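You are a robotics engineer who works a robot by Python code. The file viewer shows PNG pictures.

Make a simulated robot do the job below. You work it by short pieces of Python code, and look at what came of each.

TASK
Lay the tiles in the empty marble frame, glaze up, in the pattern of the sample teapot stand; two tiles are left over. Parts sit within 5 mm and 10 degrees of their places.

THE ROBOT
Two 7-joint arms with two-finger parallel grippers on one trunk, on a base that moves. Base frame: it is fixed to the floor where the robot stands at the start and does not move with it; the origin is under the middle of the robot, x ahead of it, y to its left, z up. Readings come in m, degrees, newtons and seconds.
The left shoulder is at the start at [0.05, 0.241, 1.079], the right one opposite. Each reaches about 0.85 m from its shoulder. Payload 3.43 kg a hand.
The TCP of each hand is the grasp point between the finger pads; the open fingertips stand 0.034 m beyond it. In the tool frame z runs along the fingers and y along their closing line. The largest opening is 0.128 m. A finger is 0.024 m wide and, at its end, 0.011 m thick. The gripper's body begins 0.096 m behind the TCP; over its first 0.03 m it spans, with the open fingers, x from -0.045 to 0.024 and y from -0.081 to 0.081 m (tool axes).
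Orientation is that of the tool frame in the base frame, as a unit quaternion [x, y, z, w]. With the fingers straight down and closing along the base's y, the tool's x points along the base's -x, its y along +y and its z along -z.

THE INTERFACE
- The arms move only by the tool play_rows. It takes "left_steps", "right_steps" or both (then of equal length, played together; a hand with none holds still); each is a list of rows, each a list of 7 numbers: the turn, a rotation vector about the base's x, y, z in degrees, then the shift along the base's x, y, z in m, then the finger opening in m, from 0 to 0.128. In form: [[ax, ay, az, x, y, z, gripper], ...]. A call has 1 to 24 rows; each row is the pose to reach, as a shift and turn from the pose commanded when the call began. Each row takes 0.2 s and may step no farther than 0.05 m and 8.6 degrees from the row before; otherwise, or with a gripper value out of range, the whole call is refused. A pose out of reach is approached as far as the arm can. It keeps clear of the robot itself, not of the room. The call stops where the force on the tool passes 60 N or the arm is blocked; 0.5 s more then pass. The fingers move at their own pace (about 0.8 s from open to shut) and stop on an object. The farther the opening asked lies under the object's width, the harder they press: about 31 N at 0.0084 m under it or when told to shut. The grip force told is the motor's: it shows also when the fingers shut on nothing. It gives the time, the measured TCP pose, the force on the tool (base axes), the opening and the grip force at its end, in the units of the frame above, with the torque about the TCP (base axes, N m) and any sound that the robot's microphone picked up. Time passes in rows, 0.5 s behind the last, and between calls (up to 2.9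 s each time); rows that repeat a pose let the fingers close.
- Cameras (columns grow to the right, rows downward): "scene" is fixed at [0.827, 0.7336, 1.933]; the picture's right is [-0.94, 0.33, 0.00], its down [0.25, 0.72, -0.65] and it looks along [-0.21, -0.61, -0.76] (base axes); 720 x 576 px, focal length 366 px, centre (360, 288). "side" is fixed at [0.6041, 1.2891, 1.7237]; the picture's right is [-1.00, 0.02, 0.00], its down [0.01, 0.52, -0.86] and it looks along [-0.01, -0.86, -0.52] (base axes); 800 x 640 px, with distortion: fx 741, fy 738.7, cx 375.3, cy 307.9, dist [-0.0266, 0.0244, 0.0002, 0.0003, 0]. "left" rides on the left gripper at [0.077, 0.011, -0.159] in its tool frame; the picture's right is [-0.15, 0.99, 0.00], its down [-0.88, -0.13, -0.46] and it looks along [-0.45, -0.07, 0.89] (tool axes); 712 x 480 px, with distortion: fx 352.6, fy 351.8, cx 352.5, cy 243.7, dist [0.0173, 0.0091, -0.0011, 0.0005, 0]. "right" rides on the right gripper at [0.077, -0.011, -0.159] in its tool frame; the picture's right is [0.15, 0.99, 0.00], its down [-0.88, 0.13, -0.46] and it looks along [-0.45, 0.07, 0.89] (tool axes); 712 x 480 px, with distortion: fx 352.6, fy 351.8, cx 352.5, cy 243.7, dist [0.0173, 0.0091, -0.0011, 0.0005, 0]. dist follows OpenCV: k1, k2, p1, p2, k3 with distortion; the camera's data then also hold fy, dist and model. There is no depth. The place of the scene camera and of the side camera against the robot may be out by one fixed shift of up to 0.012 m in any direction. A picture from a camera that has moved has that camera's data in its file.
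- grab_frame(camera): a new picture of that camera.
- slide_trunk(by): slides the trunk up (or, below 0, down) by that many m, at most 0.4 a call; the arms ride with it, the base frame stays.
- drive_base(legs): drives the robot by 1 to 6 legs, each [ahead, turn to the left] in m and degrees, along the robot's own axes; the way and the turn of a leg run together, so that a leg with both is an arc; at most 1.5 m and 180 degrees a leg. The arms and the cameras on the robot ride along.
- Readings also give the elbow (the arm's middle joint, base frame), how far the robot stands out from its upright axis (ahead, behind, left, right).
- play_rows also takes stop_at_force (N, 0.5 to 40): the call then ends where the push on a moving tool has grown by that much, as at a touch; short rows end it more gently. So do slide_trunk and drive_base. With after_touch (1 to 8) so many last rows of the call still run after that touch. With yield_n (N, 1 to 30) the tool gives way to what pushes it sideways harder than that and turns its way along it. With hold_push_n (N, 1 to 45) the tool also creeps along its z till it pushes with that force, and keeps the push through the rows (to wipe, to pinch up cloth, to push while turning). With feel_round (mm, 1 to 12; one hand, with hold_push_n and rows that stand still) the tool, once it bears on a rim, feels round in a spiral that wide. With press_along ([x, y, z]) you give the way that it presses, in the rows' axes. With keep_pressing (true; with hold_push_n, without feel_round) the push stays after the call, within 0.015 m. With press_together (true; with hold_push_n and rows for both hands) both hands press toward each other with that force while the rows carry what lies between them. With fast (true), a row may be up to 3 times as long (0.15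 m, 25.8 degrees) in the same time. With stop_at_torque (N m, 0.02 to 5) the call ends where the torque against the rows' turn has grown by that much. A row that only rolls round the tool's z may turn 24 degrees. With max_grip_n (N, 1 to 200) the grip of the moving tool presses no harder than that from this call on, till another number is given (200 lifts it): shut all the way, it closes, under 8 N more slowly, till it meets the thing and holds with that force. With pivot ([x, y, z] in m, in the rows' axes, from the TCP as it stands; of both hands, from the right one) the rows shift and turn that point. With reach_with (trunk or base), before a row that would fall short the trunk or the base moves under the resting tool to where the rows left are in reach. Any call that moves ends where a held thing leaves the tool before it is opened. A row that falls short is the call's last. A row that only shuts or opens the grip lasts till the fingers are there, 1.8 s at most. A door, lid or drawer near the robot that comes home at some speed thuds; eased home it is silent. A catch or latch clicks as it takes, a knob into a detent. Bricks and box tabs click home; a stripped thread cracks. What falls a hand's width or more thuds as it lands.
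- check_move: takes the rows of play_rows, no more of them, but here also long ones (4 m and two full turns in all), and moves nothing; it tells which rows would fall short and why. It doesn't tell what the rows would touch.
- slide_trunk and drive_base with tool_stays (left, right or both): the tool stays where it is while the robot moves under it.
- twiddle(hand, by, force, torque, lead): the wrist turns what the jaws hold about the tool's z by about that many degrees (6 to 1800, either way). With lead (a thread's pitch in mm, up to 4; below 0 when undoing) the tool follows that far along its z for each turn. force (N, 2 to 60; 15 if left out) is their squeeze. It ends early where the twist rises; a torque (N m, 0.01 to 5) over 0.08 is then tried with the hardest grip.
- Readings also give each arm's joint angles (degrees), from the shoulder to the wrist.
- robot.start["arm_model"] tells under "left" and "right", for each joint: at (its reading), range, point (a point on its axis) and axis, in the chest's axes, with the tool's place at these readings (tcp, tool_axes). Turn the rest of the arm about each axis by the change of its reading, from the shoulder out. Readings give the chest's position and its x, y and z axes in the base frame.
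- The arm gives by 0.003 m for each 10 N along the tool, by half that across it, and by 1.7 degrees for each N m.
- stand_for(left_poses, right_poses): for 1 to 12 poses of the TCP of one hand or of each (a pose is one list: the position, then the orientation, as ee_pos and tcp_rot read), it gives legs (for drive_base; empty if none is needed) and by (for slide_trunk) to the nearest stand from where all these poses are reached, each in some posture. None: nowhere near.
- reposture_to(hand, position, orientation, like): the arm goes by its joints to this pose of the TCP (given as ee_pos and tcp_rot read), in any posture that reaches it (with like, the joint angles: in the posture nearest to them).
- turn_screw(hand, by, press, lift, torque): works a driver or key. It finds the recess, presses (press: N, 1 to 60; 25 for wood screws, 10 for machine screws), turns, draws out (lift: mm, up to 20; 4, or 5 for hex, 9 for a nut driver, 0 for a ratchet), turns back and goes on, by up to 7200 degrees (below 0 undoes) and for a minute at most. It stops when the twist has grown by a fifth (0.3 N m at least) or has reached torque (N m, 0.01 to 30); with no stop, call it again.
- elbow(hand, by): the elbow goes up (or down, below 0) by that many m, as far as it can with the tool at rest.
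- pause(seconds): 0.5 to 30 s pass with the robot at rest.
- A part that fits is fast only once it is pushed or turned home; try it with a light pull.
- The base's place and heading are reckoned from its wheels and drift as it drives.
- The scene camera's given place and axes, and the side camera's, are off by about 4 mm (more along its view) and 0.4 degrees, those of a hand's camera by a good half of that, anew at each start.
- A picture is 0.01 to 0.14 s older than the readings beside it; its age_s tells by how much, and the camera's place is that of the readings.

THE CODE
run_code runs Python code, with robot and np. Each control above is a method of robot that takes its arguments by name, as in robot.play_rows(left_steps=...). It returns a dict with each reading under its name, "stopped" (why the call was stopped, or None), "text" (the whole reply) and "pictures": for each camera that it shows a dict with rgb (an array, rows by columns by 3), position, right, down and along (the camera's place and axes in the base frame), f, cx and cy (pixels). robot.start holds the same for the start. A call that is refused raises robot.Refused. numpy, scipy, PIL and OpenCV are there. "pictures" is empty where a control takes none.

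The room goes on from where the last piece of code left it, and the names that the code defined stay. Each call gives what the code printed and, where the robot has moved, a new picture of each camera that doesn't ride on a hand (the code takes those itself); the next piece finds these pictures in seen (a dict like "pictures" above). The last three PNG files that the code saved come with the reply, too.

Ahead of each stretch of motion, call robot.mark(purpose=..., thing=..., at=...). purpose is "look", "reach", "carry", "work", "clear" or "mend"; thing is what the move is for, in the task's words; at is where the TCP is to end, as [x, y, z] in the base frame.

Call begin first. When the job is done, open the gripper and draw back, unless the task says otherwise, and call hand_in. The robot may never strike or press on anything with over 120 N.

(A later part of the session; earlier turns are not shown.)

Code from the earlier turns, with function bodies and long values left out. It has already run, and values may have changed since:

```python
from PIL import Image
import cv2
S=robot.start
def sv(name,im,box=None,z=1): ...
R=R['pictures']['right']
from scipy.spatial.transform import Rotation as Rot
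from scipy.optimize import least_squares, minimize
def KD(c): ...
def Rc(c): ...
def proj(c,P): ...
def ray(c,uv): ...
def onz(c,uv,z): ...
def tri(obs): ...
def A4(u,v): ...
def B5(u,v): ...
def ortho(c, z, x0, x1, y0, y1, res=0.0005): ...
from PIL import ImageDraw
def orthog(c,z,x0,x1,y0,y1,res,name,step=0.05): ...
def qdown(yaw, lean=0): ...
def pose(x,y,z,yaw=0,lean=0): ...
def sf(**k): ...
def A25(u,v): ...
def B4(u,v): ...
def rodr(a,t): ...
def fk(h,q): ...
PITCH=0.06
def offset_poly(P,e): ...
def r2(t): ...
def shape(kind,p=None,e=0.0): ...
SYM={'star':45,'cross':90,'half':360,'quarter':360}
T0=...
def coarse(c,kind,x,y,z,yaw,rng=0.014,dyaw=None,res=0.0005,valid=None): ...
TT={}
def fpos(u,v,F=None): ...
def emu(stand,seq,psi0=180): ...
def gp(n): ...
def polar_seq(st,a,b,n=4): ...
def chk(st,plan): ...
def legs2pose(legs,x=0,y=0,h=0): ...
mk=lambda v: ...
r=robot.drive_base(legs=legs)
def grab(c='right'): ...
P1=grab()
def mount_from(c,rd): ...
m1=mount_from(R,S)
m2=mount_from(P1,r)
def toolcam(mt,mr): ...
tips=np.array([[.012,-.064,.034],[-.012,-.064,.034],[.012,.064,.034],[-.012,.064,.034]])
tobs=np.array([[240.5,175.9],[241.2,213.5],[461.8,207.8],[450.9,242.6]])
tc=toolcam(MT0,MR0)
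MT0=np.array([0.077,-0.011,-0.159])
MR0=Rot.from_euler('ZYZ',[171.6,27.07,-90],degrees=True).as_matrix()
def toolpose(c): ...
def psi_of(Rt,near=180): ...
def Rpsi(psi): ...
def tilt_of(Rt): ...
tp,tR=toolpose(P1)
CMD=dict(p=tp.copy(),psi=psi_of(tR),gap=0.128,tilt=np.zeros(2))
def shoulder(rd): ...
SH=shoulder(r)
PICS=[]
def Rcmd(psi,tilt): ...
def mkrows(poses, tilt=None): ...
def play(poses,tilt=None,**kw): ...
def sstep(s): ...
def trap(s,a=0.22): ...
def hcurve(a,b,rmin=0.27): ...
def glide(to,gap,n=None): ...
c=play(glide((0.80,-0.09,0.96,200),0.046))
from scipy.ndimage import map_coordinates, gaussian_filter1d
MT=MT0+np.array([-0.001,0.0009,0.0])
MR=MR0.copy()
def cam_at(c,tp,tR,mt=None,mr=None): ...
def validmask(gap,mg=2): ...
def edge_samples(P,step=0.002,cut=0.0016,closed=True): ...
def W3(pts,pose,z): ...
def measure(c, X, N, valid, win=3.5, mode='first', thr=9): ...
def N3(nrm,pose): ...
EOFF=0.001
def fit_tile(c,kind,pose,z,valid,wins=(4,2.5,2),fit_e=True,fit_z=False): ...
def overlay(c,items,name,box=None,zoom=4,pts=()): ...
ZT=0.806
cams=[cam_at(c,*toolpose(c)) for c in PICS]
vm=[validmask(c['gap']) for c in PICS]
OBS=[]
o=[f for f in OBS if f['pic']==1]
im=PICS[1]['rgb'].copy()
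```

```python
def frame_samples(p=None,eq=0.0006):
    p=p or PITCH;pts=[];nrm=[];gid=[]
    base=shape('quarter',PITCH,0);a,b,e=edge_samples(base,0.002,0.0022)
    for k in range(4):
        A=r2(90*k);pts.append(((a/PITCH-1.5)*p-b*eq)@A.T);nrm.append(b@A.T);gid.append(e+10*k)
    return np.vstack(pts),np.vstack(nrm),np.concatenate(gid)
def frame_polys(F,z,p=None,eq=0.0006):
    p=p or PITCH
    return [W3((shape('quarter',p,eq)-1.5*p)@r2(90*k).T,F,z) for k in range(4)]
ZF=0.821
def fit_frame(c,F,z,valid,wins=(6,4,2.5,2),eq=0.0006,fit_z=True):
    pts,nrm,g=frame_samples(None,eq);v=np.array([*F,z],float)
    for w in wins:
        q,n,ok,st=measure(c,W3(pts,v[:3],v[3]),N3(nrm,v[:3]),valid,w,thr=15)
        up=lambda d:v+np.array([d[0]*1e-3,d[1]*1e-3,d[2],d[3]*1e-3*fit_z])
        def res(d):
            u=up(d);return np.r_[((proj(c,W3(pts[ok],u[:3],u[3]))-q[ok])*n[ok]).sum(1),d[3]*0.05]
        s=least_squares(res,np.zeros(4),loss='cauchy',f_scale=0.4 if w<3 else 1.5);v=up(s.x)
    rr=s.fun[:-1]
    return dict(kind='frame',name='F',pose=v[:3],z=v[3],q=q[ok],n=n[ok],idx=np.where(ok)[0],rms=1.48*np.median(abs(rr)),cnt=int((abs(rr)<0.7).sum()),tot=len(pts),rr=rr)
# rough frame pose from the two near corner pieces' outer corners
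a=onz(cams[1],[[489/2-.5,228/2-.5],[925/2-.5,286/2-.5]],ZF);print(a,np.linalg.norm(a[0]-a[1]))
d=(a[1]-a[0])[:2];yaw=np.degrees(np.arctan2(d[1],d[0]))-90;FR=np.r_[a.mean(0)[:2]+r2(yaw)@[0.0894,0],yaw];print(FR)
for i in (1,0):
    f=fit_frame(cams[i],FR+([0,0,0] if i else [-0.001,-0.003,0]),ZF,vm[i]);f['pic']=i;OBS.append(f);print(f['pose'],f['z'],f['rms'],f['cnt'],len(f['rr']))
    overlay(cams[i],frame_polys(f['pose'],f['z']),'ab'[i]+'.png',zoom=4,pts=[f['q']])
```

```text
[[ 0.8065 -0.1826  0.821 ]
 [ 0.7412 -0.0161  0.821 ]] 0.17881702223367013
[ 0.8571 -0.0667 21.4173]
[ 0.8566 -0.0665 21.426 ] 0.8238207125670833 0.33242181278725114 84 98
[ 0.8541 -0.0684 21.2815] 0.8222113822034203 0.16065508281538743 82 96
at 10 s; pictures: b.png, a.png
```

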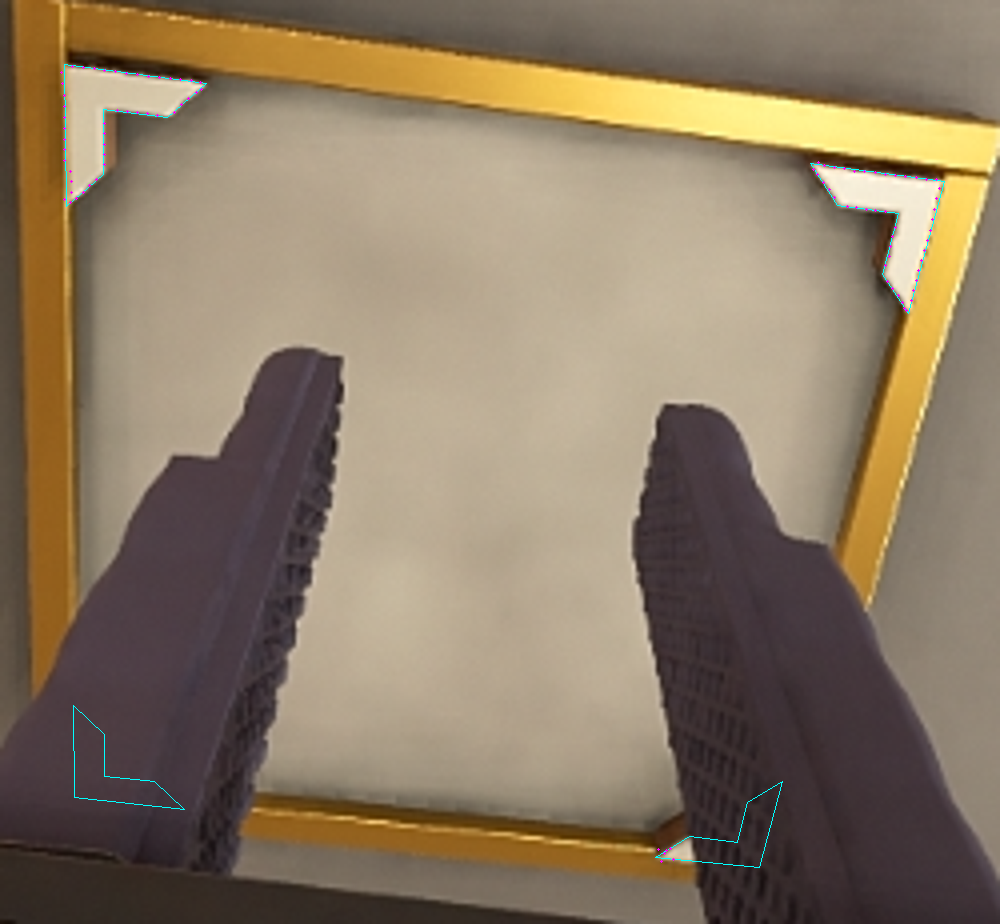

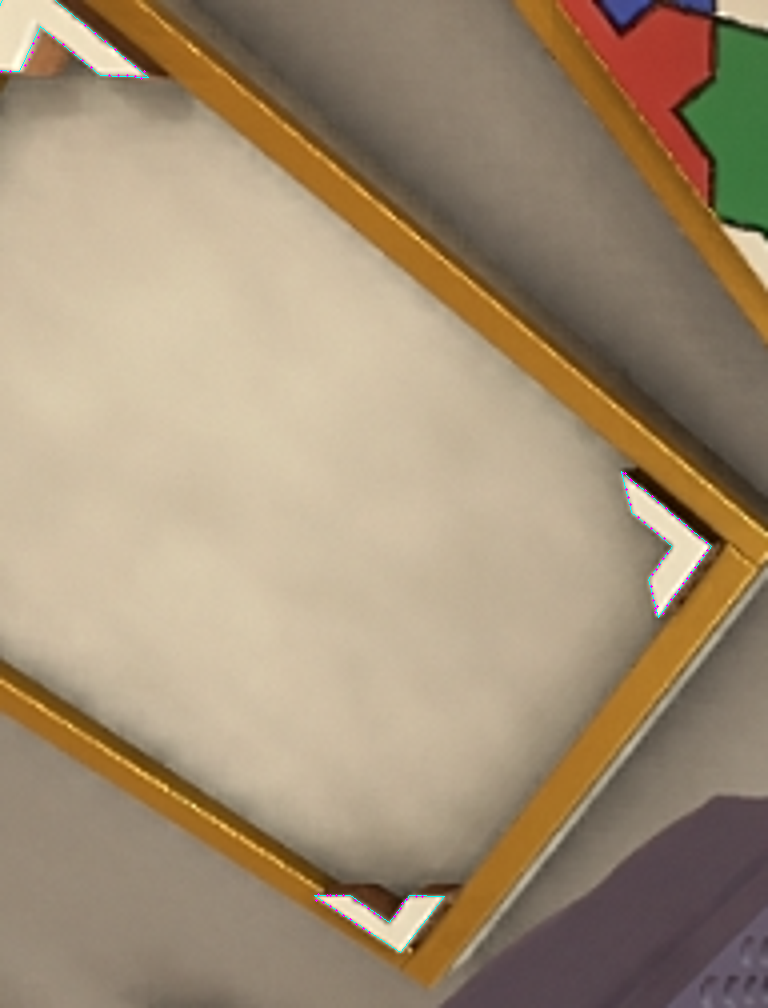

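```python
def prior_pose(c):
    tp,tR=toolpose(c);rd=c['rd'];q=Rot.from_quat(rd['right_tcp_rot'])
    return (tp+np.array(rd['right_ee_pos']))/2, Rot.concatenate([Rot.from_matrix(tR),q]).mean().as_matrix()
TS={k:edge_samples(shape(k,0.06,0.001)) for k in('star','cross','half')}
TIPOBS=[(tips,tobs)]
def BA(OBS,sig_p=0.0005,sig_r=0.1,fixp=False,verbose=True):
    pics=sorted({f['pic'] for f in OBS});names=sorted({f['name'] for f in OBS})
    pp={i:prior_pose(PICS[i]) for i in pics}
    o0={n:[f for f in OBS if f['name']==n][-1]['pose'].copy() for n in names}
    ip={i:10+6*k for k,i in enumerate(pics)};b=10+6*len(pics);io={n:b+3*k for k,n in enumerate(names)};be=b+3*len(names)
    def unpack(v):
        mt=MT0+v[:3]*1e-3;mr=Rot.from_rotvec(v[3:6],degrees=True).as_matrix()@MR0
        return mt,mr,0.06+v[6]*1e-3,0.806+v[7]*1e-3,0.821+v[8]*1e-3
    def poses(v,i): d=v[ip[i]:ip[i]+6];return pp[i][0]+d[:3]*1e-3,Rot.from_rotvec(d[3:],degrees=True).as_matrix()@pp[i][1]
    def res(v,split=False):
        mt,mr,p_,zt,zf=unpack(v);out=[];cs={i:cam_at(PICS[i],*poses(v,i),mt,mr) for i in pics}
        for k,f in enumerate(OBS):
            po=o0[f['name']]+v[io[f['name']]:io[f['name']]+3]*[1e-3,1e-3,1];de=v[be+k]*1e-3
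            if f['kind']=='frame': pts,nrm,_=FS;z=zf
            else: pts,nrm,_=TS[f['kind']];z=zt
            X=W3(pts[f['idx']]*(p_/0.06)+nrm[f['idx']]*de,po,z)
            rr=((proj(cs[f['pic']],X)-f['q'])*f['n']).sum(1)/0.3
            out.append(np.sign(rr)*np.sqrt(2*np.log1p(rr**2/2))*(0.35 if f['kind']!='frame' else 0.5))
        pr=[v[:3]/2.5,v[3:6]/0.25,[v[6]/(0.001 if fixp else 1)],[v[9]],v[be:]/1.0]+[np.r_[v[ip[i]:ip[i]+3]*1e-3/sig_p,v[ip[i]+3:ip[i]+6]/sig_r] for i in pics]
        for X,U in TIPOBS: pr.append(((proj(toolcam(mt,mr),X)-U)/0.7).ravel())
        return np.concatenate(out+pr)
    s=least_squares(res,np.zeros(be+len(OBS)),method='lm');v=s.x
    sd_=np.sqrt(np.diag(np.linalg.inv(s.jac.T@s.jac)));mt,mr,p_,zt,zf=unpack(v)
    if verbose:
        print('mount',v[:6],'+-',sd_[:6]);print('pitch %.5f zt %.4f zf %.4f'%(p_,zt,zf),sd_[6:9])
        for i in pics: print(' pic',i,np.round(v[ip[i]:ip[i]+6],2))
    return dict(mt=mt,mr=mr,p=p_,zt=zt,zf=zf,obj={n:o0[n]+v[io[n]:io[n]+3]*[1e-3,1e-3,1] for n in names},pose={i:poses(v,i) for i in pics},e=v[be:])
FS=frame_samples(0.06,0.0006)
B=BA(OBS);print(B['obj'],B['e']);B=BA(OBS,fixp=True)
```

```text
mount [-1.0104  0.7791 -1.3343  0.1111  0.2027 -0.2272] +- [0.4792 0.5043 0.6173 0.1109 0.1116 0.1187]
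pitch 0.05991 zt 0.8099 zf 0.8246 [0.2096 1.5251 1.45  ]
 pic 0 [ 0.2   0.18  0.17 -0.01 -0.01  0.03]
 pic 1 [-0.2  -0.18 -0.17 -0.03  0.04  0.02]
{'Ba': array([0.5283, 0.0235, 6.2937]), 'Bb': array([ 0.6805,  0.0991, 23.9747]), 'Bc': array([0.8076, 0.1565, 7.1214]), 'F': array([ 0.8542, -0.068 , 21.6305]), 'Ga': array([ 0.576 ,  0.2878, 17.3215]), 'Kd': array([ 0.9095, -0.2485, 87.9894]), 'Ra': array([  0.6856,   0.0094, 180.7939]), 'Rb': array([  0.6419,   0.2029, 191.3825]), 'Rc': array([   0.8157,    0.2501, -114.1505]), 'Wa': array([  0.5224,   0.132 , -18.2726]), 'Wb': array([  0.7078,   0.2753, -15.7835])} [-0.4216  0.0356 -0.6167 -0.3211 -0.1185  0.334  -0.3462  0.3817 -0.4747 -0.4749 -0.1749 -0.0178  0.2425 -0.1413 -0.0458]
mount [-0.989   0.8186 -1.2886  0.1185  0.1901 -0.222 ] +- [0.4786 0.4929 0.6084 0.109  0.1091 0.1181]
pitch 0.06000 zt 0.8093 zf 0.8241 [0.001  0.9074 0.8013]
 pic 0 [ 0.11  0.24  0.19 -0.01 -0.    0.04]
 pic 1 [-0.11 -0.24 -0.19 -0.04  0.03  0.02]
at 10 s; pictures: none, as the robot has not moved
```

```python
MT,MR,ZT,ZF=B['mt'],B['mr'],B['zt'],B['zf'];FR=B['obj']['F'].copy()
# map the fixed-camera estimates into the present frame
ks=[n for n in B['obj'] if n!='F']
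def affine(src,dst):
    A=np.c_[src,np.ones(len(src))];M=np.linalg.lstsq(A,dst,rcond=None)[0];return M
M=affine(np.array([TT[n][:2] for n in ks]),np.array([B['obj'][n][:2] for n in ks]))
TP={n:(B['obj'][n].copy() if n in ks else np.r_[np.r_[TT[n][:2],1]@M,TT[n][2]+0.5]) for n in TT}
def gripc(n,pose=None):
    pose=TP[n] if pose is None else pose
    return pose[:2]+(r2(pose[2])@[0.0149,0] if T0[n][0]=='half' else 0)
g=gripc('Kd')
c=play(glide((*g,ZT+0.034+0.018,TP['Kd'][2]+90),0.046))
def camof(c): return cam_at(c,*prior_pose(c))
cc=camof(c);v_=validmask(c['gap'])
f=fit_tile(cc,'half',TP['Kd'],ZT,v_);f.update(pic=len(PICS)-1,name='Kd');print(f['pose'],f['e'],f['rms'],f['cnt'])
sv('a.png',c['rgb'],None,2)
overlay(cc,[W3(shape('half',None,f['e']),f['pose'],ZT)],'b.png',box=(280,140,430,290),zoom=7,pts=[f['q']])
```

```text
#2 t=11.2 stop=None err_mm=[-0.8  1.7 -1.2] dpsi=0.18 tilt=[0.06 0.23] F=[0.6, 0.0, 0.4] gap=0.0455 grip=0.0
   right joints allow a turn about the tool's z of: [300.0, -40.0]
[ 0.9095 -0.2491 89.1038] 0.0015875719029205145 0.3352707919406738 47
at 11 s; pictures: scene, side, a.png, b.png
```

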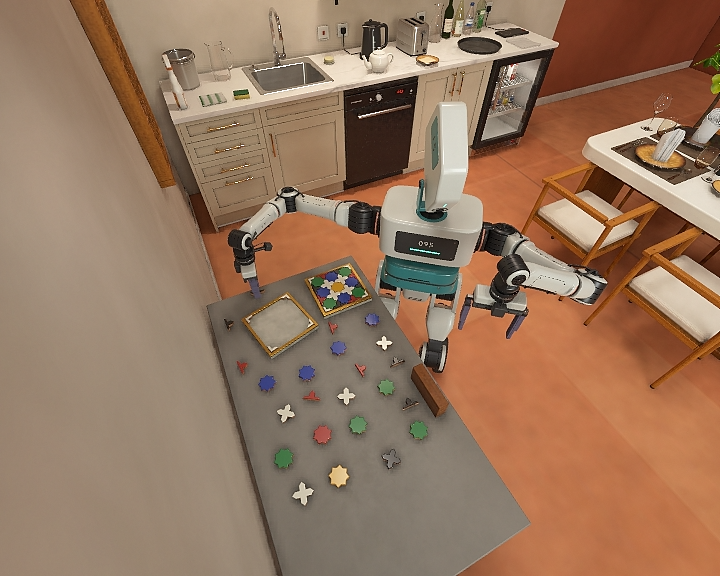

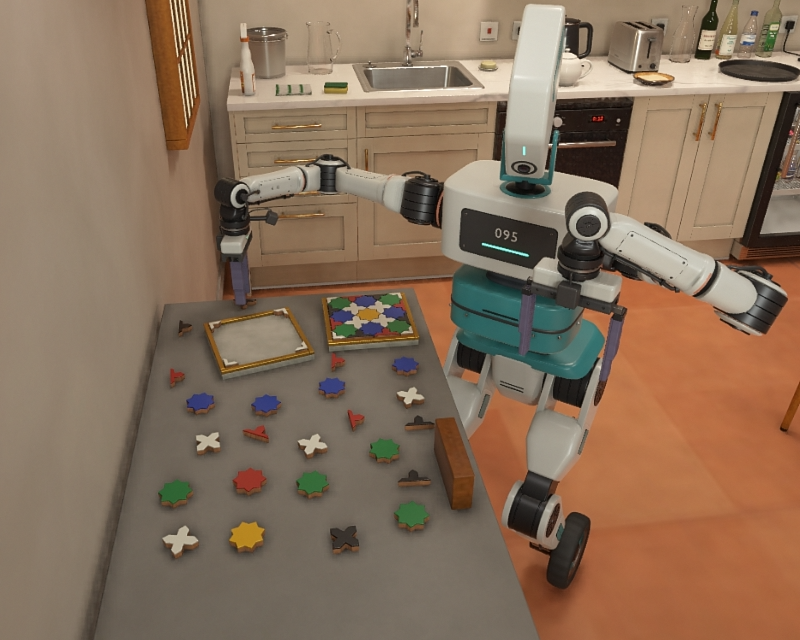

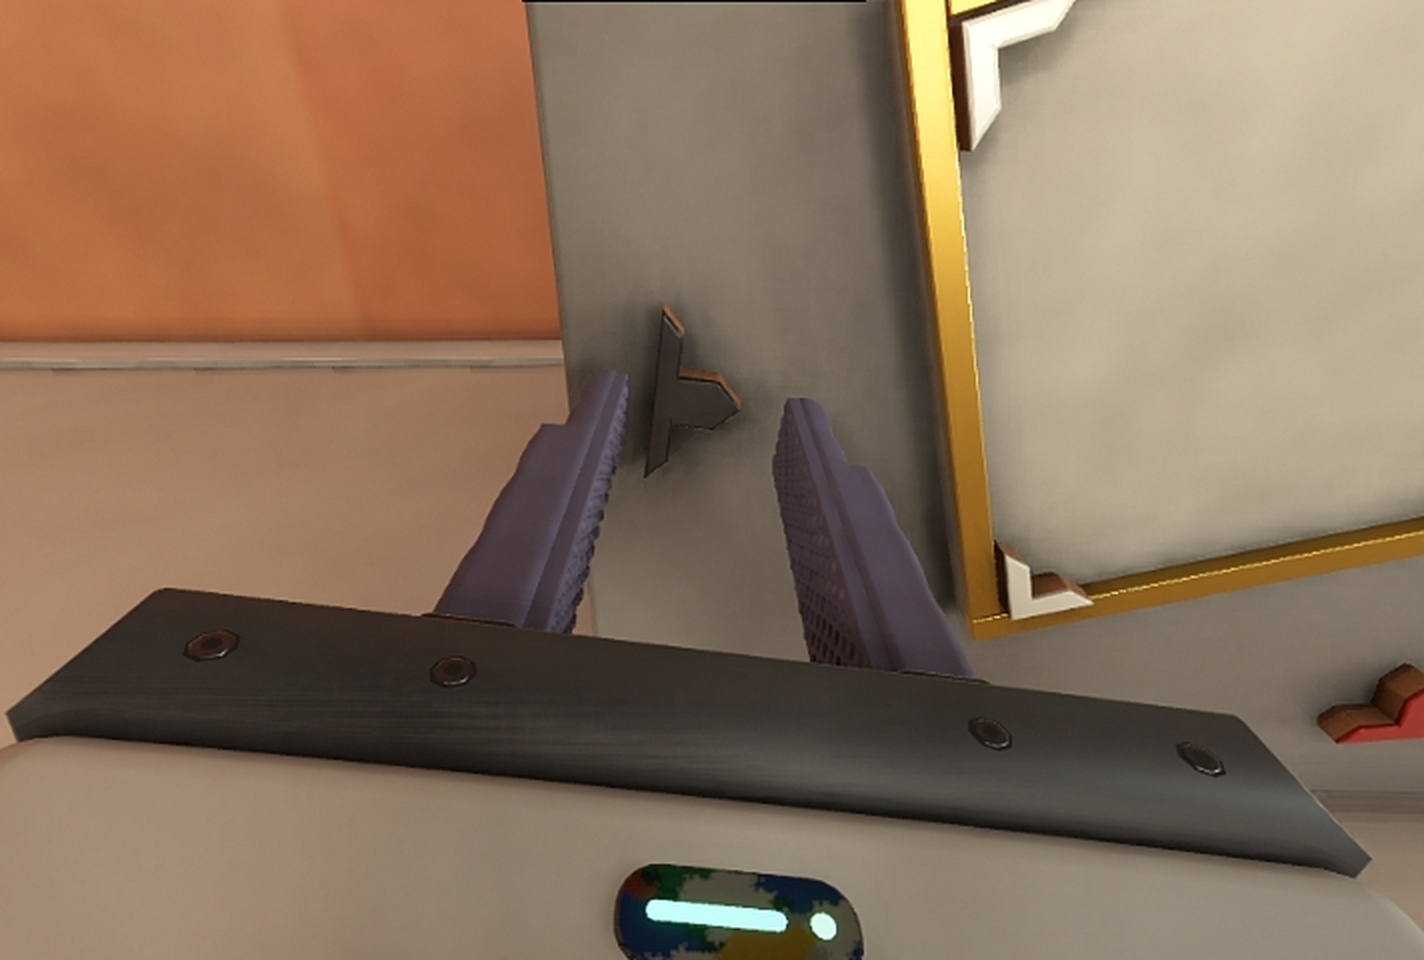

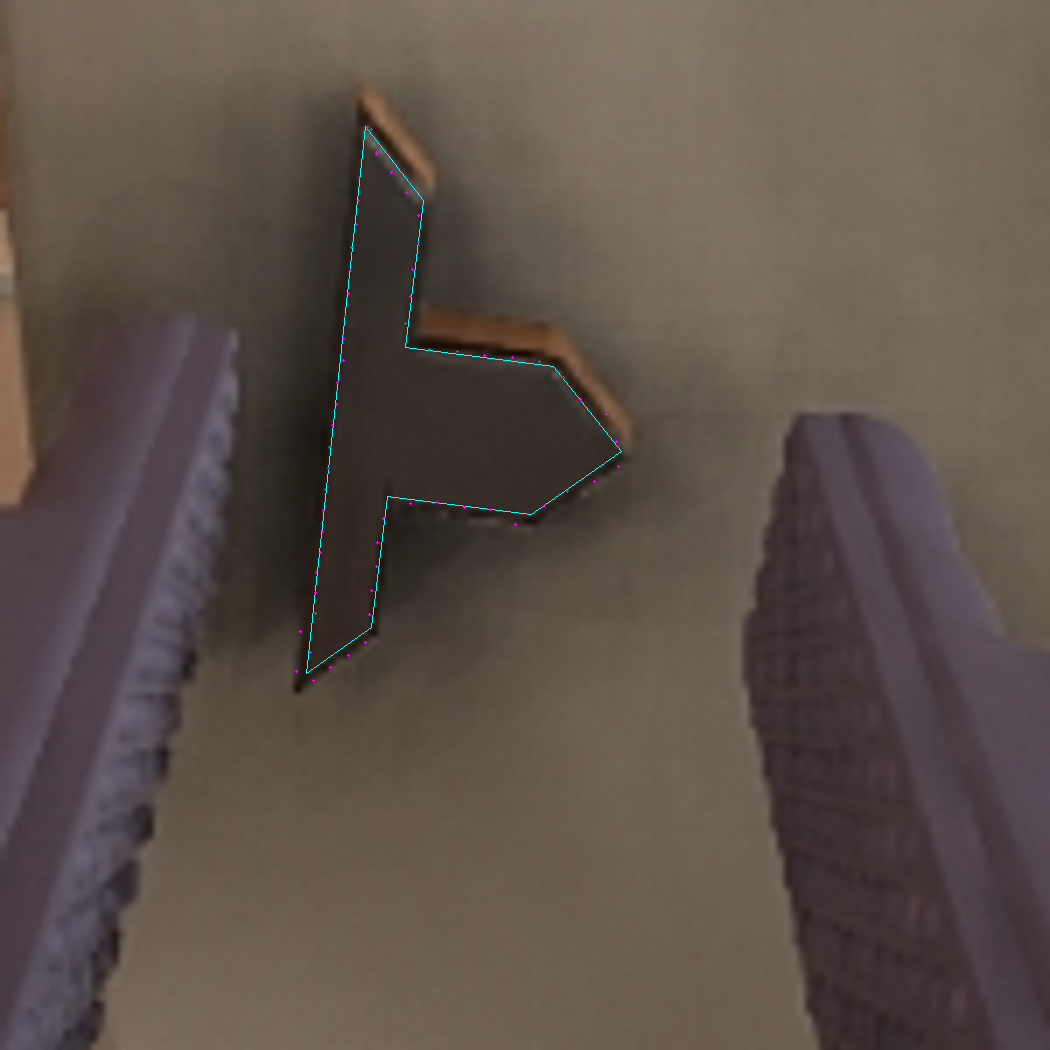

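```python
OBS.append(f)
ff=fit_frame(cc,FR,ZF,v_,wins=(4,2.5,2),fit_z=False);ff['pic']=2;OBS.append(ff);print(ff['pose'],ff['rms'],ff['cnt'])
B=BA(OBS,fixp=True);MT,MR,ZT,ZF=B['mt'],B['mr'],B['zt'],B['zf'];FR=B['obj']['F'].copy()
cb={i:cam_at(PICS[i],*B['pose'][i]) for i in B['pose']}
def sideview(c,a,b,z0,z1,res=0.0001,ext=0.004):
    a=np.array(a);b=np.array(b);l=np.linalg.norm(b-a);d=(b-a)/l
    s=np.arange(-ext,l+ext,res);zs=np.arange(z1,z0,-res)
    X=np.zeros((len(zs),len(s),3));X[...,:2]=a+d*s[:,None];X[...,2]=zs[:,None]
    uv=proj(c,X).astype(np.float32);im=Image.fromarray(cv2.remap(c['rgb'],uv[...,0],uv[...,1],cv2.INTER_CUBIC));dr=ImageDraw.Draw(im)
    for k in range(0,int((z1-z0)*1000),2): dr.line([(0,k*10),(8,k*10)],fill=(0,255,255))
    return np.array(im)
ims=[]
for i,n in((1,'Bb'),(1,'Bc'),(1,'Rc'),(1,'Kd'),(0,'Wb'),(0,'Bc')):
    P=shape(T0[n][0],None,0.0006)@r2(B['obj'][n][2]).T+B['obj'][n][:2]
    sc_=[]
    for k in range(len(P)):
        a,b=P[k],P[(k+1)%len(P)];d=(b-a)/np.linalg.norm(b-a);v=cb[i]['position'][:2]-a;sc_.append(np.array([d[1],-d[0]])@v)
    k=int(np.argmax(sc_));ims.append(sideview(cb[i],P[k],P[(k+1)%len(P)],ZT-0.02,ZT+0.004)[:240,:190])
sv('a.png',np.hstack(ims),None,1.3)
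# rim: outer and inner edge seen from three places
def W2(u,v): return FR[:2]+r2(FR[2])@np.array([u,v])
ims=[sideview(cb[0],W2(0.0895,0.02),W2(0.0895,0.095),ZF-0.03,ZF+0.004)[:330],sideview(cb[2],W2(0.0895,-0.095),W2(0.0895,-0.02),ZF-0.03,ZF+0.004)[:330]]
sv('b.png',np.hstack(ims))
def rimprof(c,side,z,us):
    X=np.array([[*(FR[:2]+r2(FR[2]+90*side)@np.array([u,t])),z] for u in us for t in np.linspace(-0.04,0.04,30)]).reshape(len(us),30,3)
    uv=proj(c,X).astype(np.float32);return cv2.remap(c['rgb'],uv[...,0],uv[...,1],cv2.INTER_CUBIC)
us=np.arange(0.08,0.112,0.0001);cols=[]
for z in(ZF-0.004,ZF-0.006,ZF-0.008):
    cols+= [rimprof(cb[i],s_,z,us) for i,s_ in((0,0),(0,1),(0,2),(1,2),(1,3),(2,3))]+[np.zeros((len(us),10,3),np.uint8)]
im=np.hstack(cols);im[100,::4]=255;im[200,::4]=255;sv('c.png',im,None,2)
```

```text
[ 0.8544 -0.0682 21.62  ] 0.20759572773010956 75
mount [-1.0089  0.8934 -1.3193  0.1294  0.2001 -0.1996] +- [0.4512 0.3902 0.5952 0.0848 0.0989 0.0951]
pitch 0.06000 zt 0.8094 zf 0.8242 [0.001  0.7971 0.7029]
 pic 0 [ 0.11  0.25  0.2  -0.   -0.01  0.03]
 pic 1 [-0.14 -0.34 -0.13 -0.04  0.04  0.01]
 pic 2 [ 0.03  0.09 -0.06 -0.    0.   -0.  ]
at 11 s; pictures: a.png, b.png, c.png
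```

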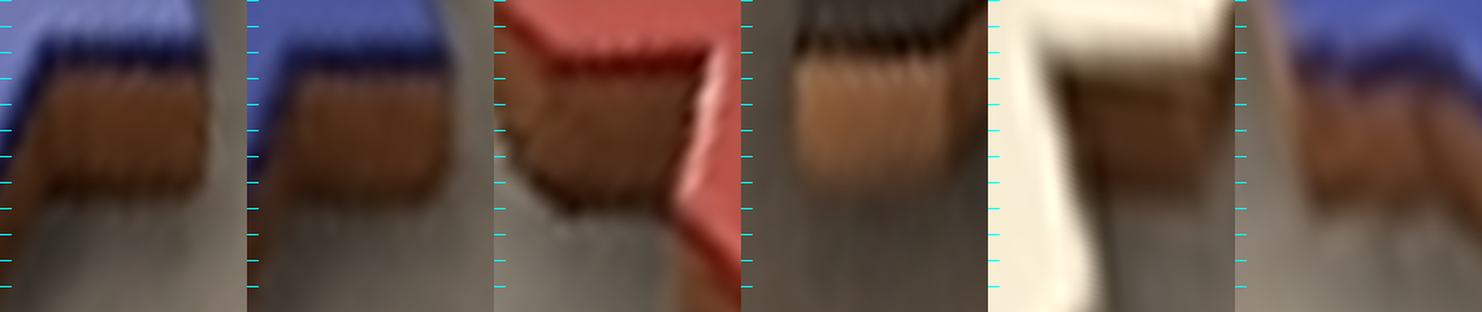

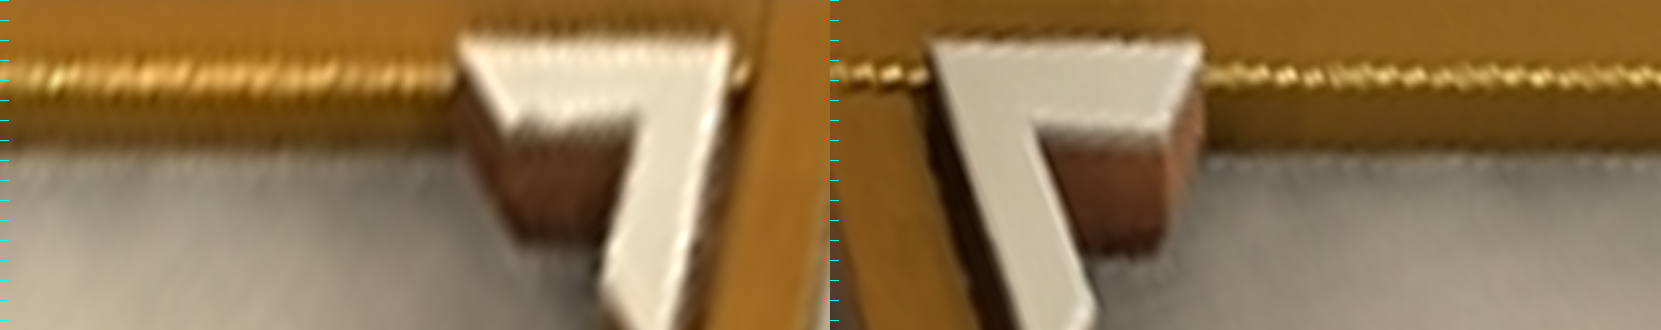

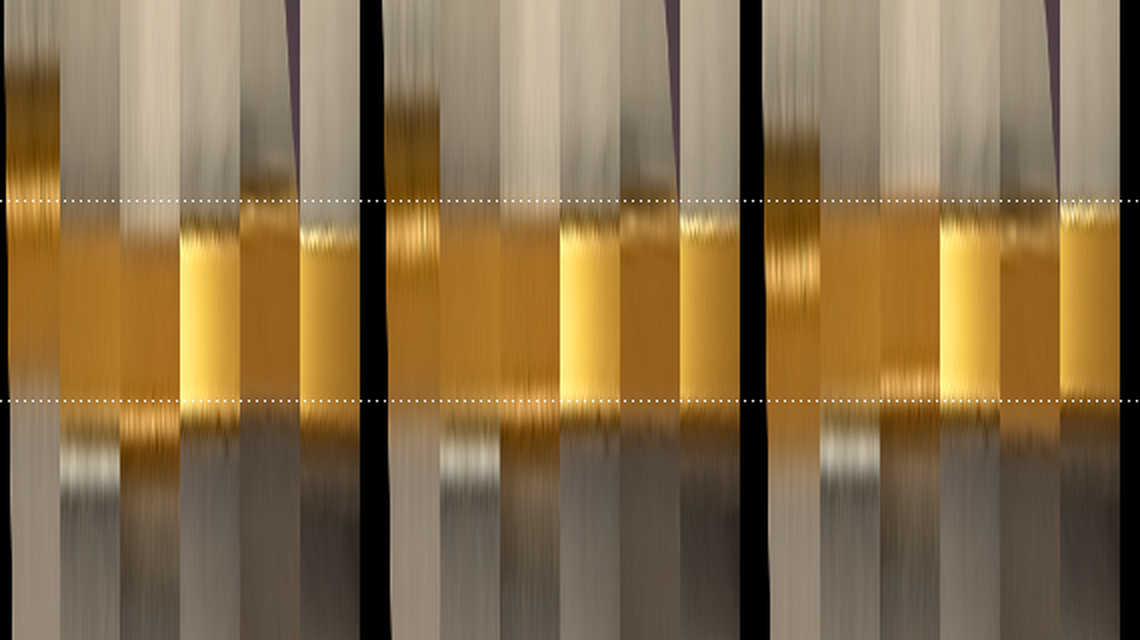

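```python
for c_ in PICS[1:]: print(np.round((np.array(c_['rd']['right_ee_pos'])-c_['cmd']['p'])*1e3,1),np.round((toolpose(c_)[0]-c_['cmd']['p'])*1e3,1),tilt_of(Rot.from_quat(c_['rd']['right_tcp_rot']).as_matrix()),c_['rd']['chest position'])
WID={'half':0.0285,'cross':0.0412,'star':0.0583}
def descend_grip(c,name,pose,psi,depth=0.005,squeeze=0.0045,tpR=None,w=None):
    tp,tR=tpR or prior_pose(c);k=T0[name][0];w=w or WID[k]
    tip=tp+tR@[0,0,0.034]
    d=np.r_[gripc(name,pose),ZT-depth]-tip;dps=psi-psi_of(tR,CMD['psi'])
    print('pick correction mm',np.round(d*1e3,1),'deg %.2f'%dps)
    p0=CMD['p'].copy();s0=CMD['psi'];g0=CMD['gap'];rows=[]
    for sx,sz,gg in((0.7,0.3,g0),(1,0.7,g0),(1,0.95,(g0+w+0.008)/2),(1,1,w+0.004),(1,1,w-squeeze)):
        rows.append((*(p0+d*[sx,sx,sz]),s0+dps*sx,gg))
    return play(rows)
c=descend_grip(c,'Kd',B['obj']['Kd'],B['obj']['Kd'][2]+90,tpR=B['pose'][2])
sv('a.png',c['rgb'],(270,130,440,300),6)
```

```text
[-1.   0.2  1.4] [0.9 1.7 1.5] [-0.0202  0.1128] [0.2541, -0.1453, 1.0783]
[-2.   0.6 -0.2] [-0.8  1.7 -1.2] [0.1182 0.2273] [0.2544, -0.1456, 1.0787]
pick correction mm [  0.6  -1.6 -22.1] deg 0.61
#3 t=12.5 stop=None err_mm=[-0.7  1.4 -0.6] dpsi=0.01 tilt=[0.18 0.15] F=[-1.0, 0.0, -0.1] gap=0.0278 grip=10.1
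   right joints allow a turn about the tool's z of: [300.0, -40.0]
at 13 s; pictures: scene, side, a.png
```

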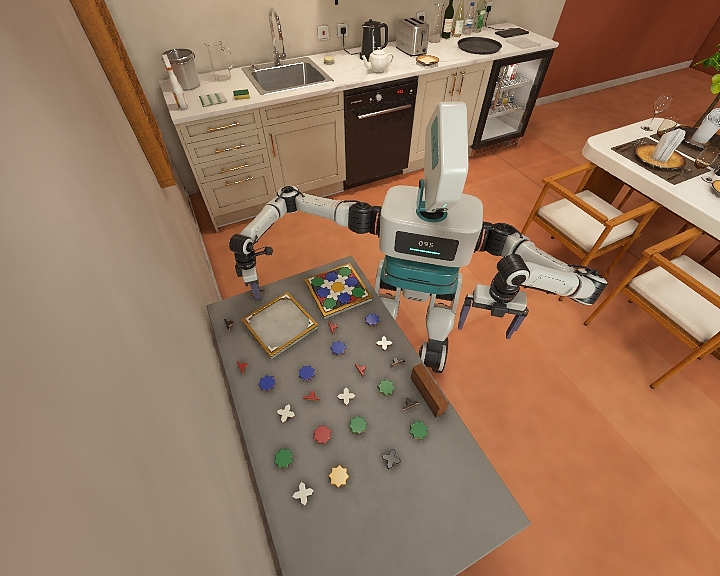

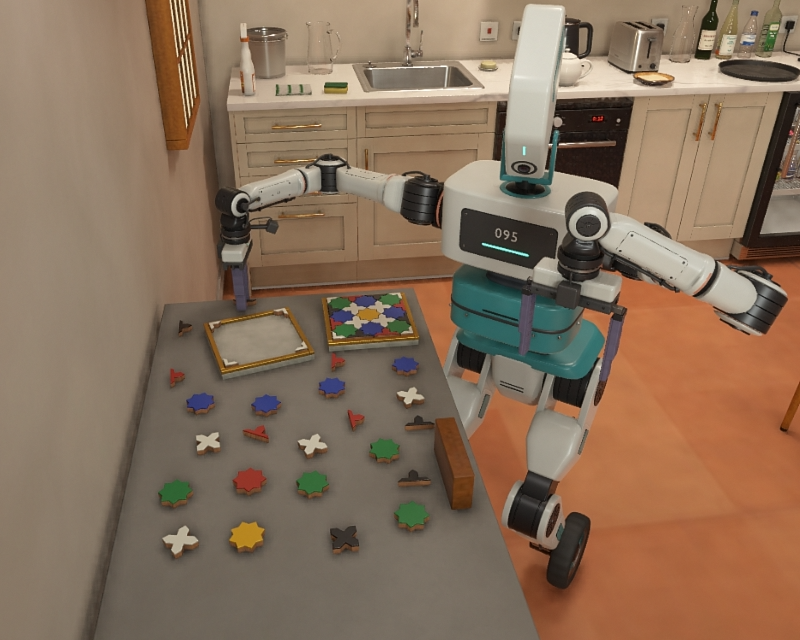

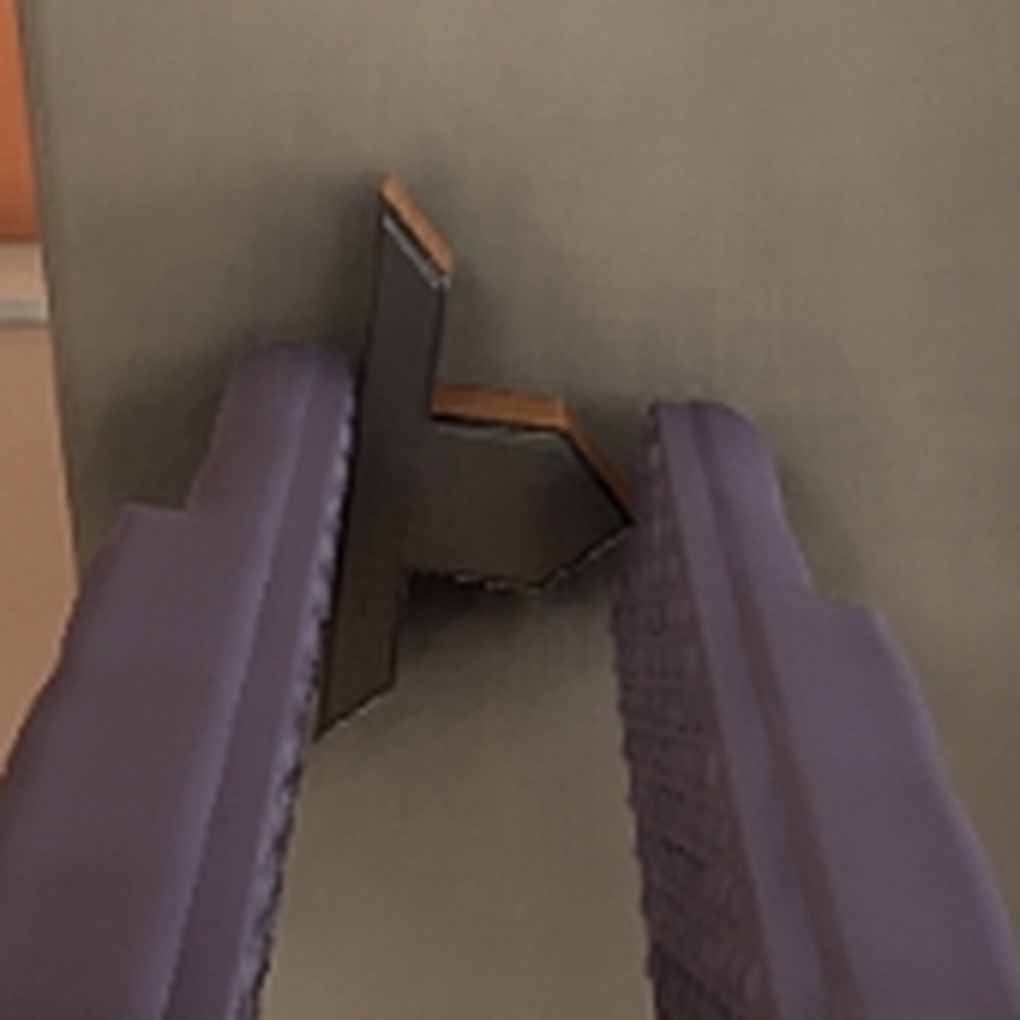

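```python
ET,EO,BV=0.00145,0.0006,0.0012
TS0={k:edge_samples(shape(k,0.06,0.001),0.0015,0.0018) for k in('star','cross','half')}
def fit2(c,kind,pose,z,valid,wins=(4,3,3),w_in=0.6,search=0.0012,thr=6,prior=None):
    pts,nrm,eid=TS0[kind];v=np.array(pose,float)
    for w in wins:
        q,n,ok,st=measure(c,W3(pts,v,z-0.0005),N3(nrm,v),valid,w,thr=thr)
        if ok.sum()<10: return None
        def rs(u):
            return [((proj(c,W3(pts[ok]+nrm[ok]*(0.001-e),u,zz))-q[ok])*n[ok]).sum(1) for e,zz in((ET,z),(EO,z-BV))]
        r1,r2_=rs(v);J=np.stack([rs(v+d)[0]-r1 for d in np.diag([1e-3,1e-3,1.])],1)
        def cost(D,sg):
            a=r1+D@J.T;b=r2_+D@J.T
            return -np.log(w_in*np.exp(-a*a/2/sg**2)+(1-w_in)*np.exp(-b*b/2/sg**2)+0.25*np.exp(-(a+b)**2/8/(2*sg)**2)+0.02).sum(-1)
        s_=search*1e3*(2 if w>3.5 else 1);gx=np.linspace(-s_,s_,13);G=np.stack(np.meshgrid(gx,gx,np.linspace(-1.5,1.5,7)*s_/1.2),-1).reshape(-1,3)
        d0=G[np.argmin(cost(G,0.5))];s=minimize(lambda d:cost(d,0.3),d0,method='BFGS');v=v+s.x*[1e-3,1e-3,1]
    a,b=rs(v);m=np.minimum(abs(a),abs(b))
    return dict(kind=kind,pose=v,z=z,q=q[ok],n=n[ok],idx=np.where(ok)[0],rms=1.48*np.median(m),cnt=int((m<0.5).sum()),tot=int(ok.sum()),fin=float((abs(a)<abs(b)).mean()))
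def tcam(c): return cam_at(c,np.zeros(3),Rpsi(0))
def show_fit(f,lab=''): print(lab,np.round(f['pose']*[1e3,1e3,1],2),'rms %.2f %d/%d inner %.2f'%(f['rms'],f['cnt'],f['tot'],f.get('fin',0)))
HELD={}
def after_grip(c,name,pose):
    tp,tR=prior_pose(c);psi=psi_of(tR,CMD['psi']);k=T0[name][0]
    rel=np.r_[r2(-psi)@(pose[:2]-tp[:2]),pose[2]-psi];zr=ZT-tp[2]
    f=fit2(tcam(c),k,rel,zr,validmask(c['gap'],1));show_fit(f,'in hand (depth %.1f)'%((0.034+zr)*1e3))
    HELD.clear();HELD.update(name=name,kind=k,rel=f['pose'],z=zr,gap=c['gap']);return f
f=after_grip(c,'Kd',B['obj']['Kd'])
def target_pose(uv,ang,F=None):
    F=FR if F is None else F
    return np.r_[F[:2]+r2(F[2])@np.array(uv)*0.06,F[2]+ang]
def tool_for(tpose,rel,kind,near):
    psi=tpose[2]-rel[2];s=SYM[kind];psi+=s*np.round((near-psi)/s)
    return tpose[:2]-r2(psi)@rel[:2],psi
ERR=np.array([-1.2,1.0,-0.3])*1e-3
def arc(to,gap,ztop,up=0.014,n=None,gap0=None):
    # rise, travel and sink in one flowing path
    a=np.array([*CMD['p'],CMD['psi']]);f=hcurve(a,to);g0=CMD['gap'] if gap0 is None else gap0
    d=np.linalg.norm(np.array(to[:2])-a[:2])
    m=n or max(5,int(np.ceil(max(d/0.044,abs(to[3]-a[3])/8.4)/0.8)))
    m=min(m,21)
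    out=[(*a[:2],a[2]+up*0.45,a[3],g0),(*a[:2],a[2]+up+0.5*(ztop-a[2]-up),a[3],g0)]
    for i in range(1,m+1):
        s=float(trap(i/m,0.2));rem=max((1-s)*d,(1-s)*abs(to[3]-a[3])*0.0008)
        z=to[2]+(ztop-to[2])*float(sstep(min(1,rem/0.05))**0.7)
        if i==1: z=min(z,ztop-0.12*(ztop-a[2]-up))
        out.append((*f(s),z,a[3]+(to[3]-a[3])*s,g0+(gap-g0)*min(1,1.6*i/m)))
    return out
def carry(uv,ang,near,hover=0.0155):
    T=target_pose(uv,ang);xy,psi=tool_for(T,HELD['rel'],HELD['kind'],near);HELD.update(uv=uv,ang=ang)
    zf=ZF-HELD['z'];robot.mark(purpose='carry',thing=THING(HELD['name']),at=[float(xy[0]),float(xy[1]),float(zf)])
    to=(*(xy-ERR[:2]),zf+hover-ERR[2],psi)
    return play(arc(to,CMD['gap'],zf+0.034))
def THING(n): return {'r':'red','k':'black','w':'white','b':'blue','g':'green','y':'yellow'}[T0[n][1]]+' '+{'half':'half cross','cross':'cross','star':'star'}[T0[n][0]]+' tile'
c=carry((-0.5,-1.5),90,200)
sv('a.png',c['rgb'],None,2)
```

```text
in hand (depth 4.5) [ -0.49  14.81 -89.45] rms 0.46 30/52 inner 0.65
#4 t=14.4 stop=None err_mm=[0.2 0.6 0.4] dpsi=-0.14 tilt=[-0.03  0.18] F=[-0.6, 0.0, -0.4] gap=0.0277 grip=12.3
   right joints allow a turn about the tool's z of: [300.0, -40.0]
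at 14 s; pictures: scene, side, a.png
```

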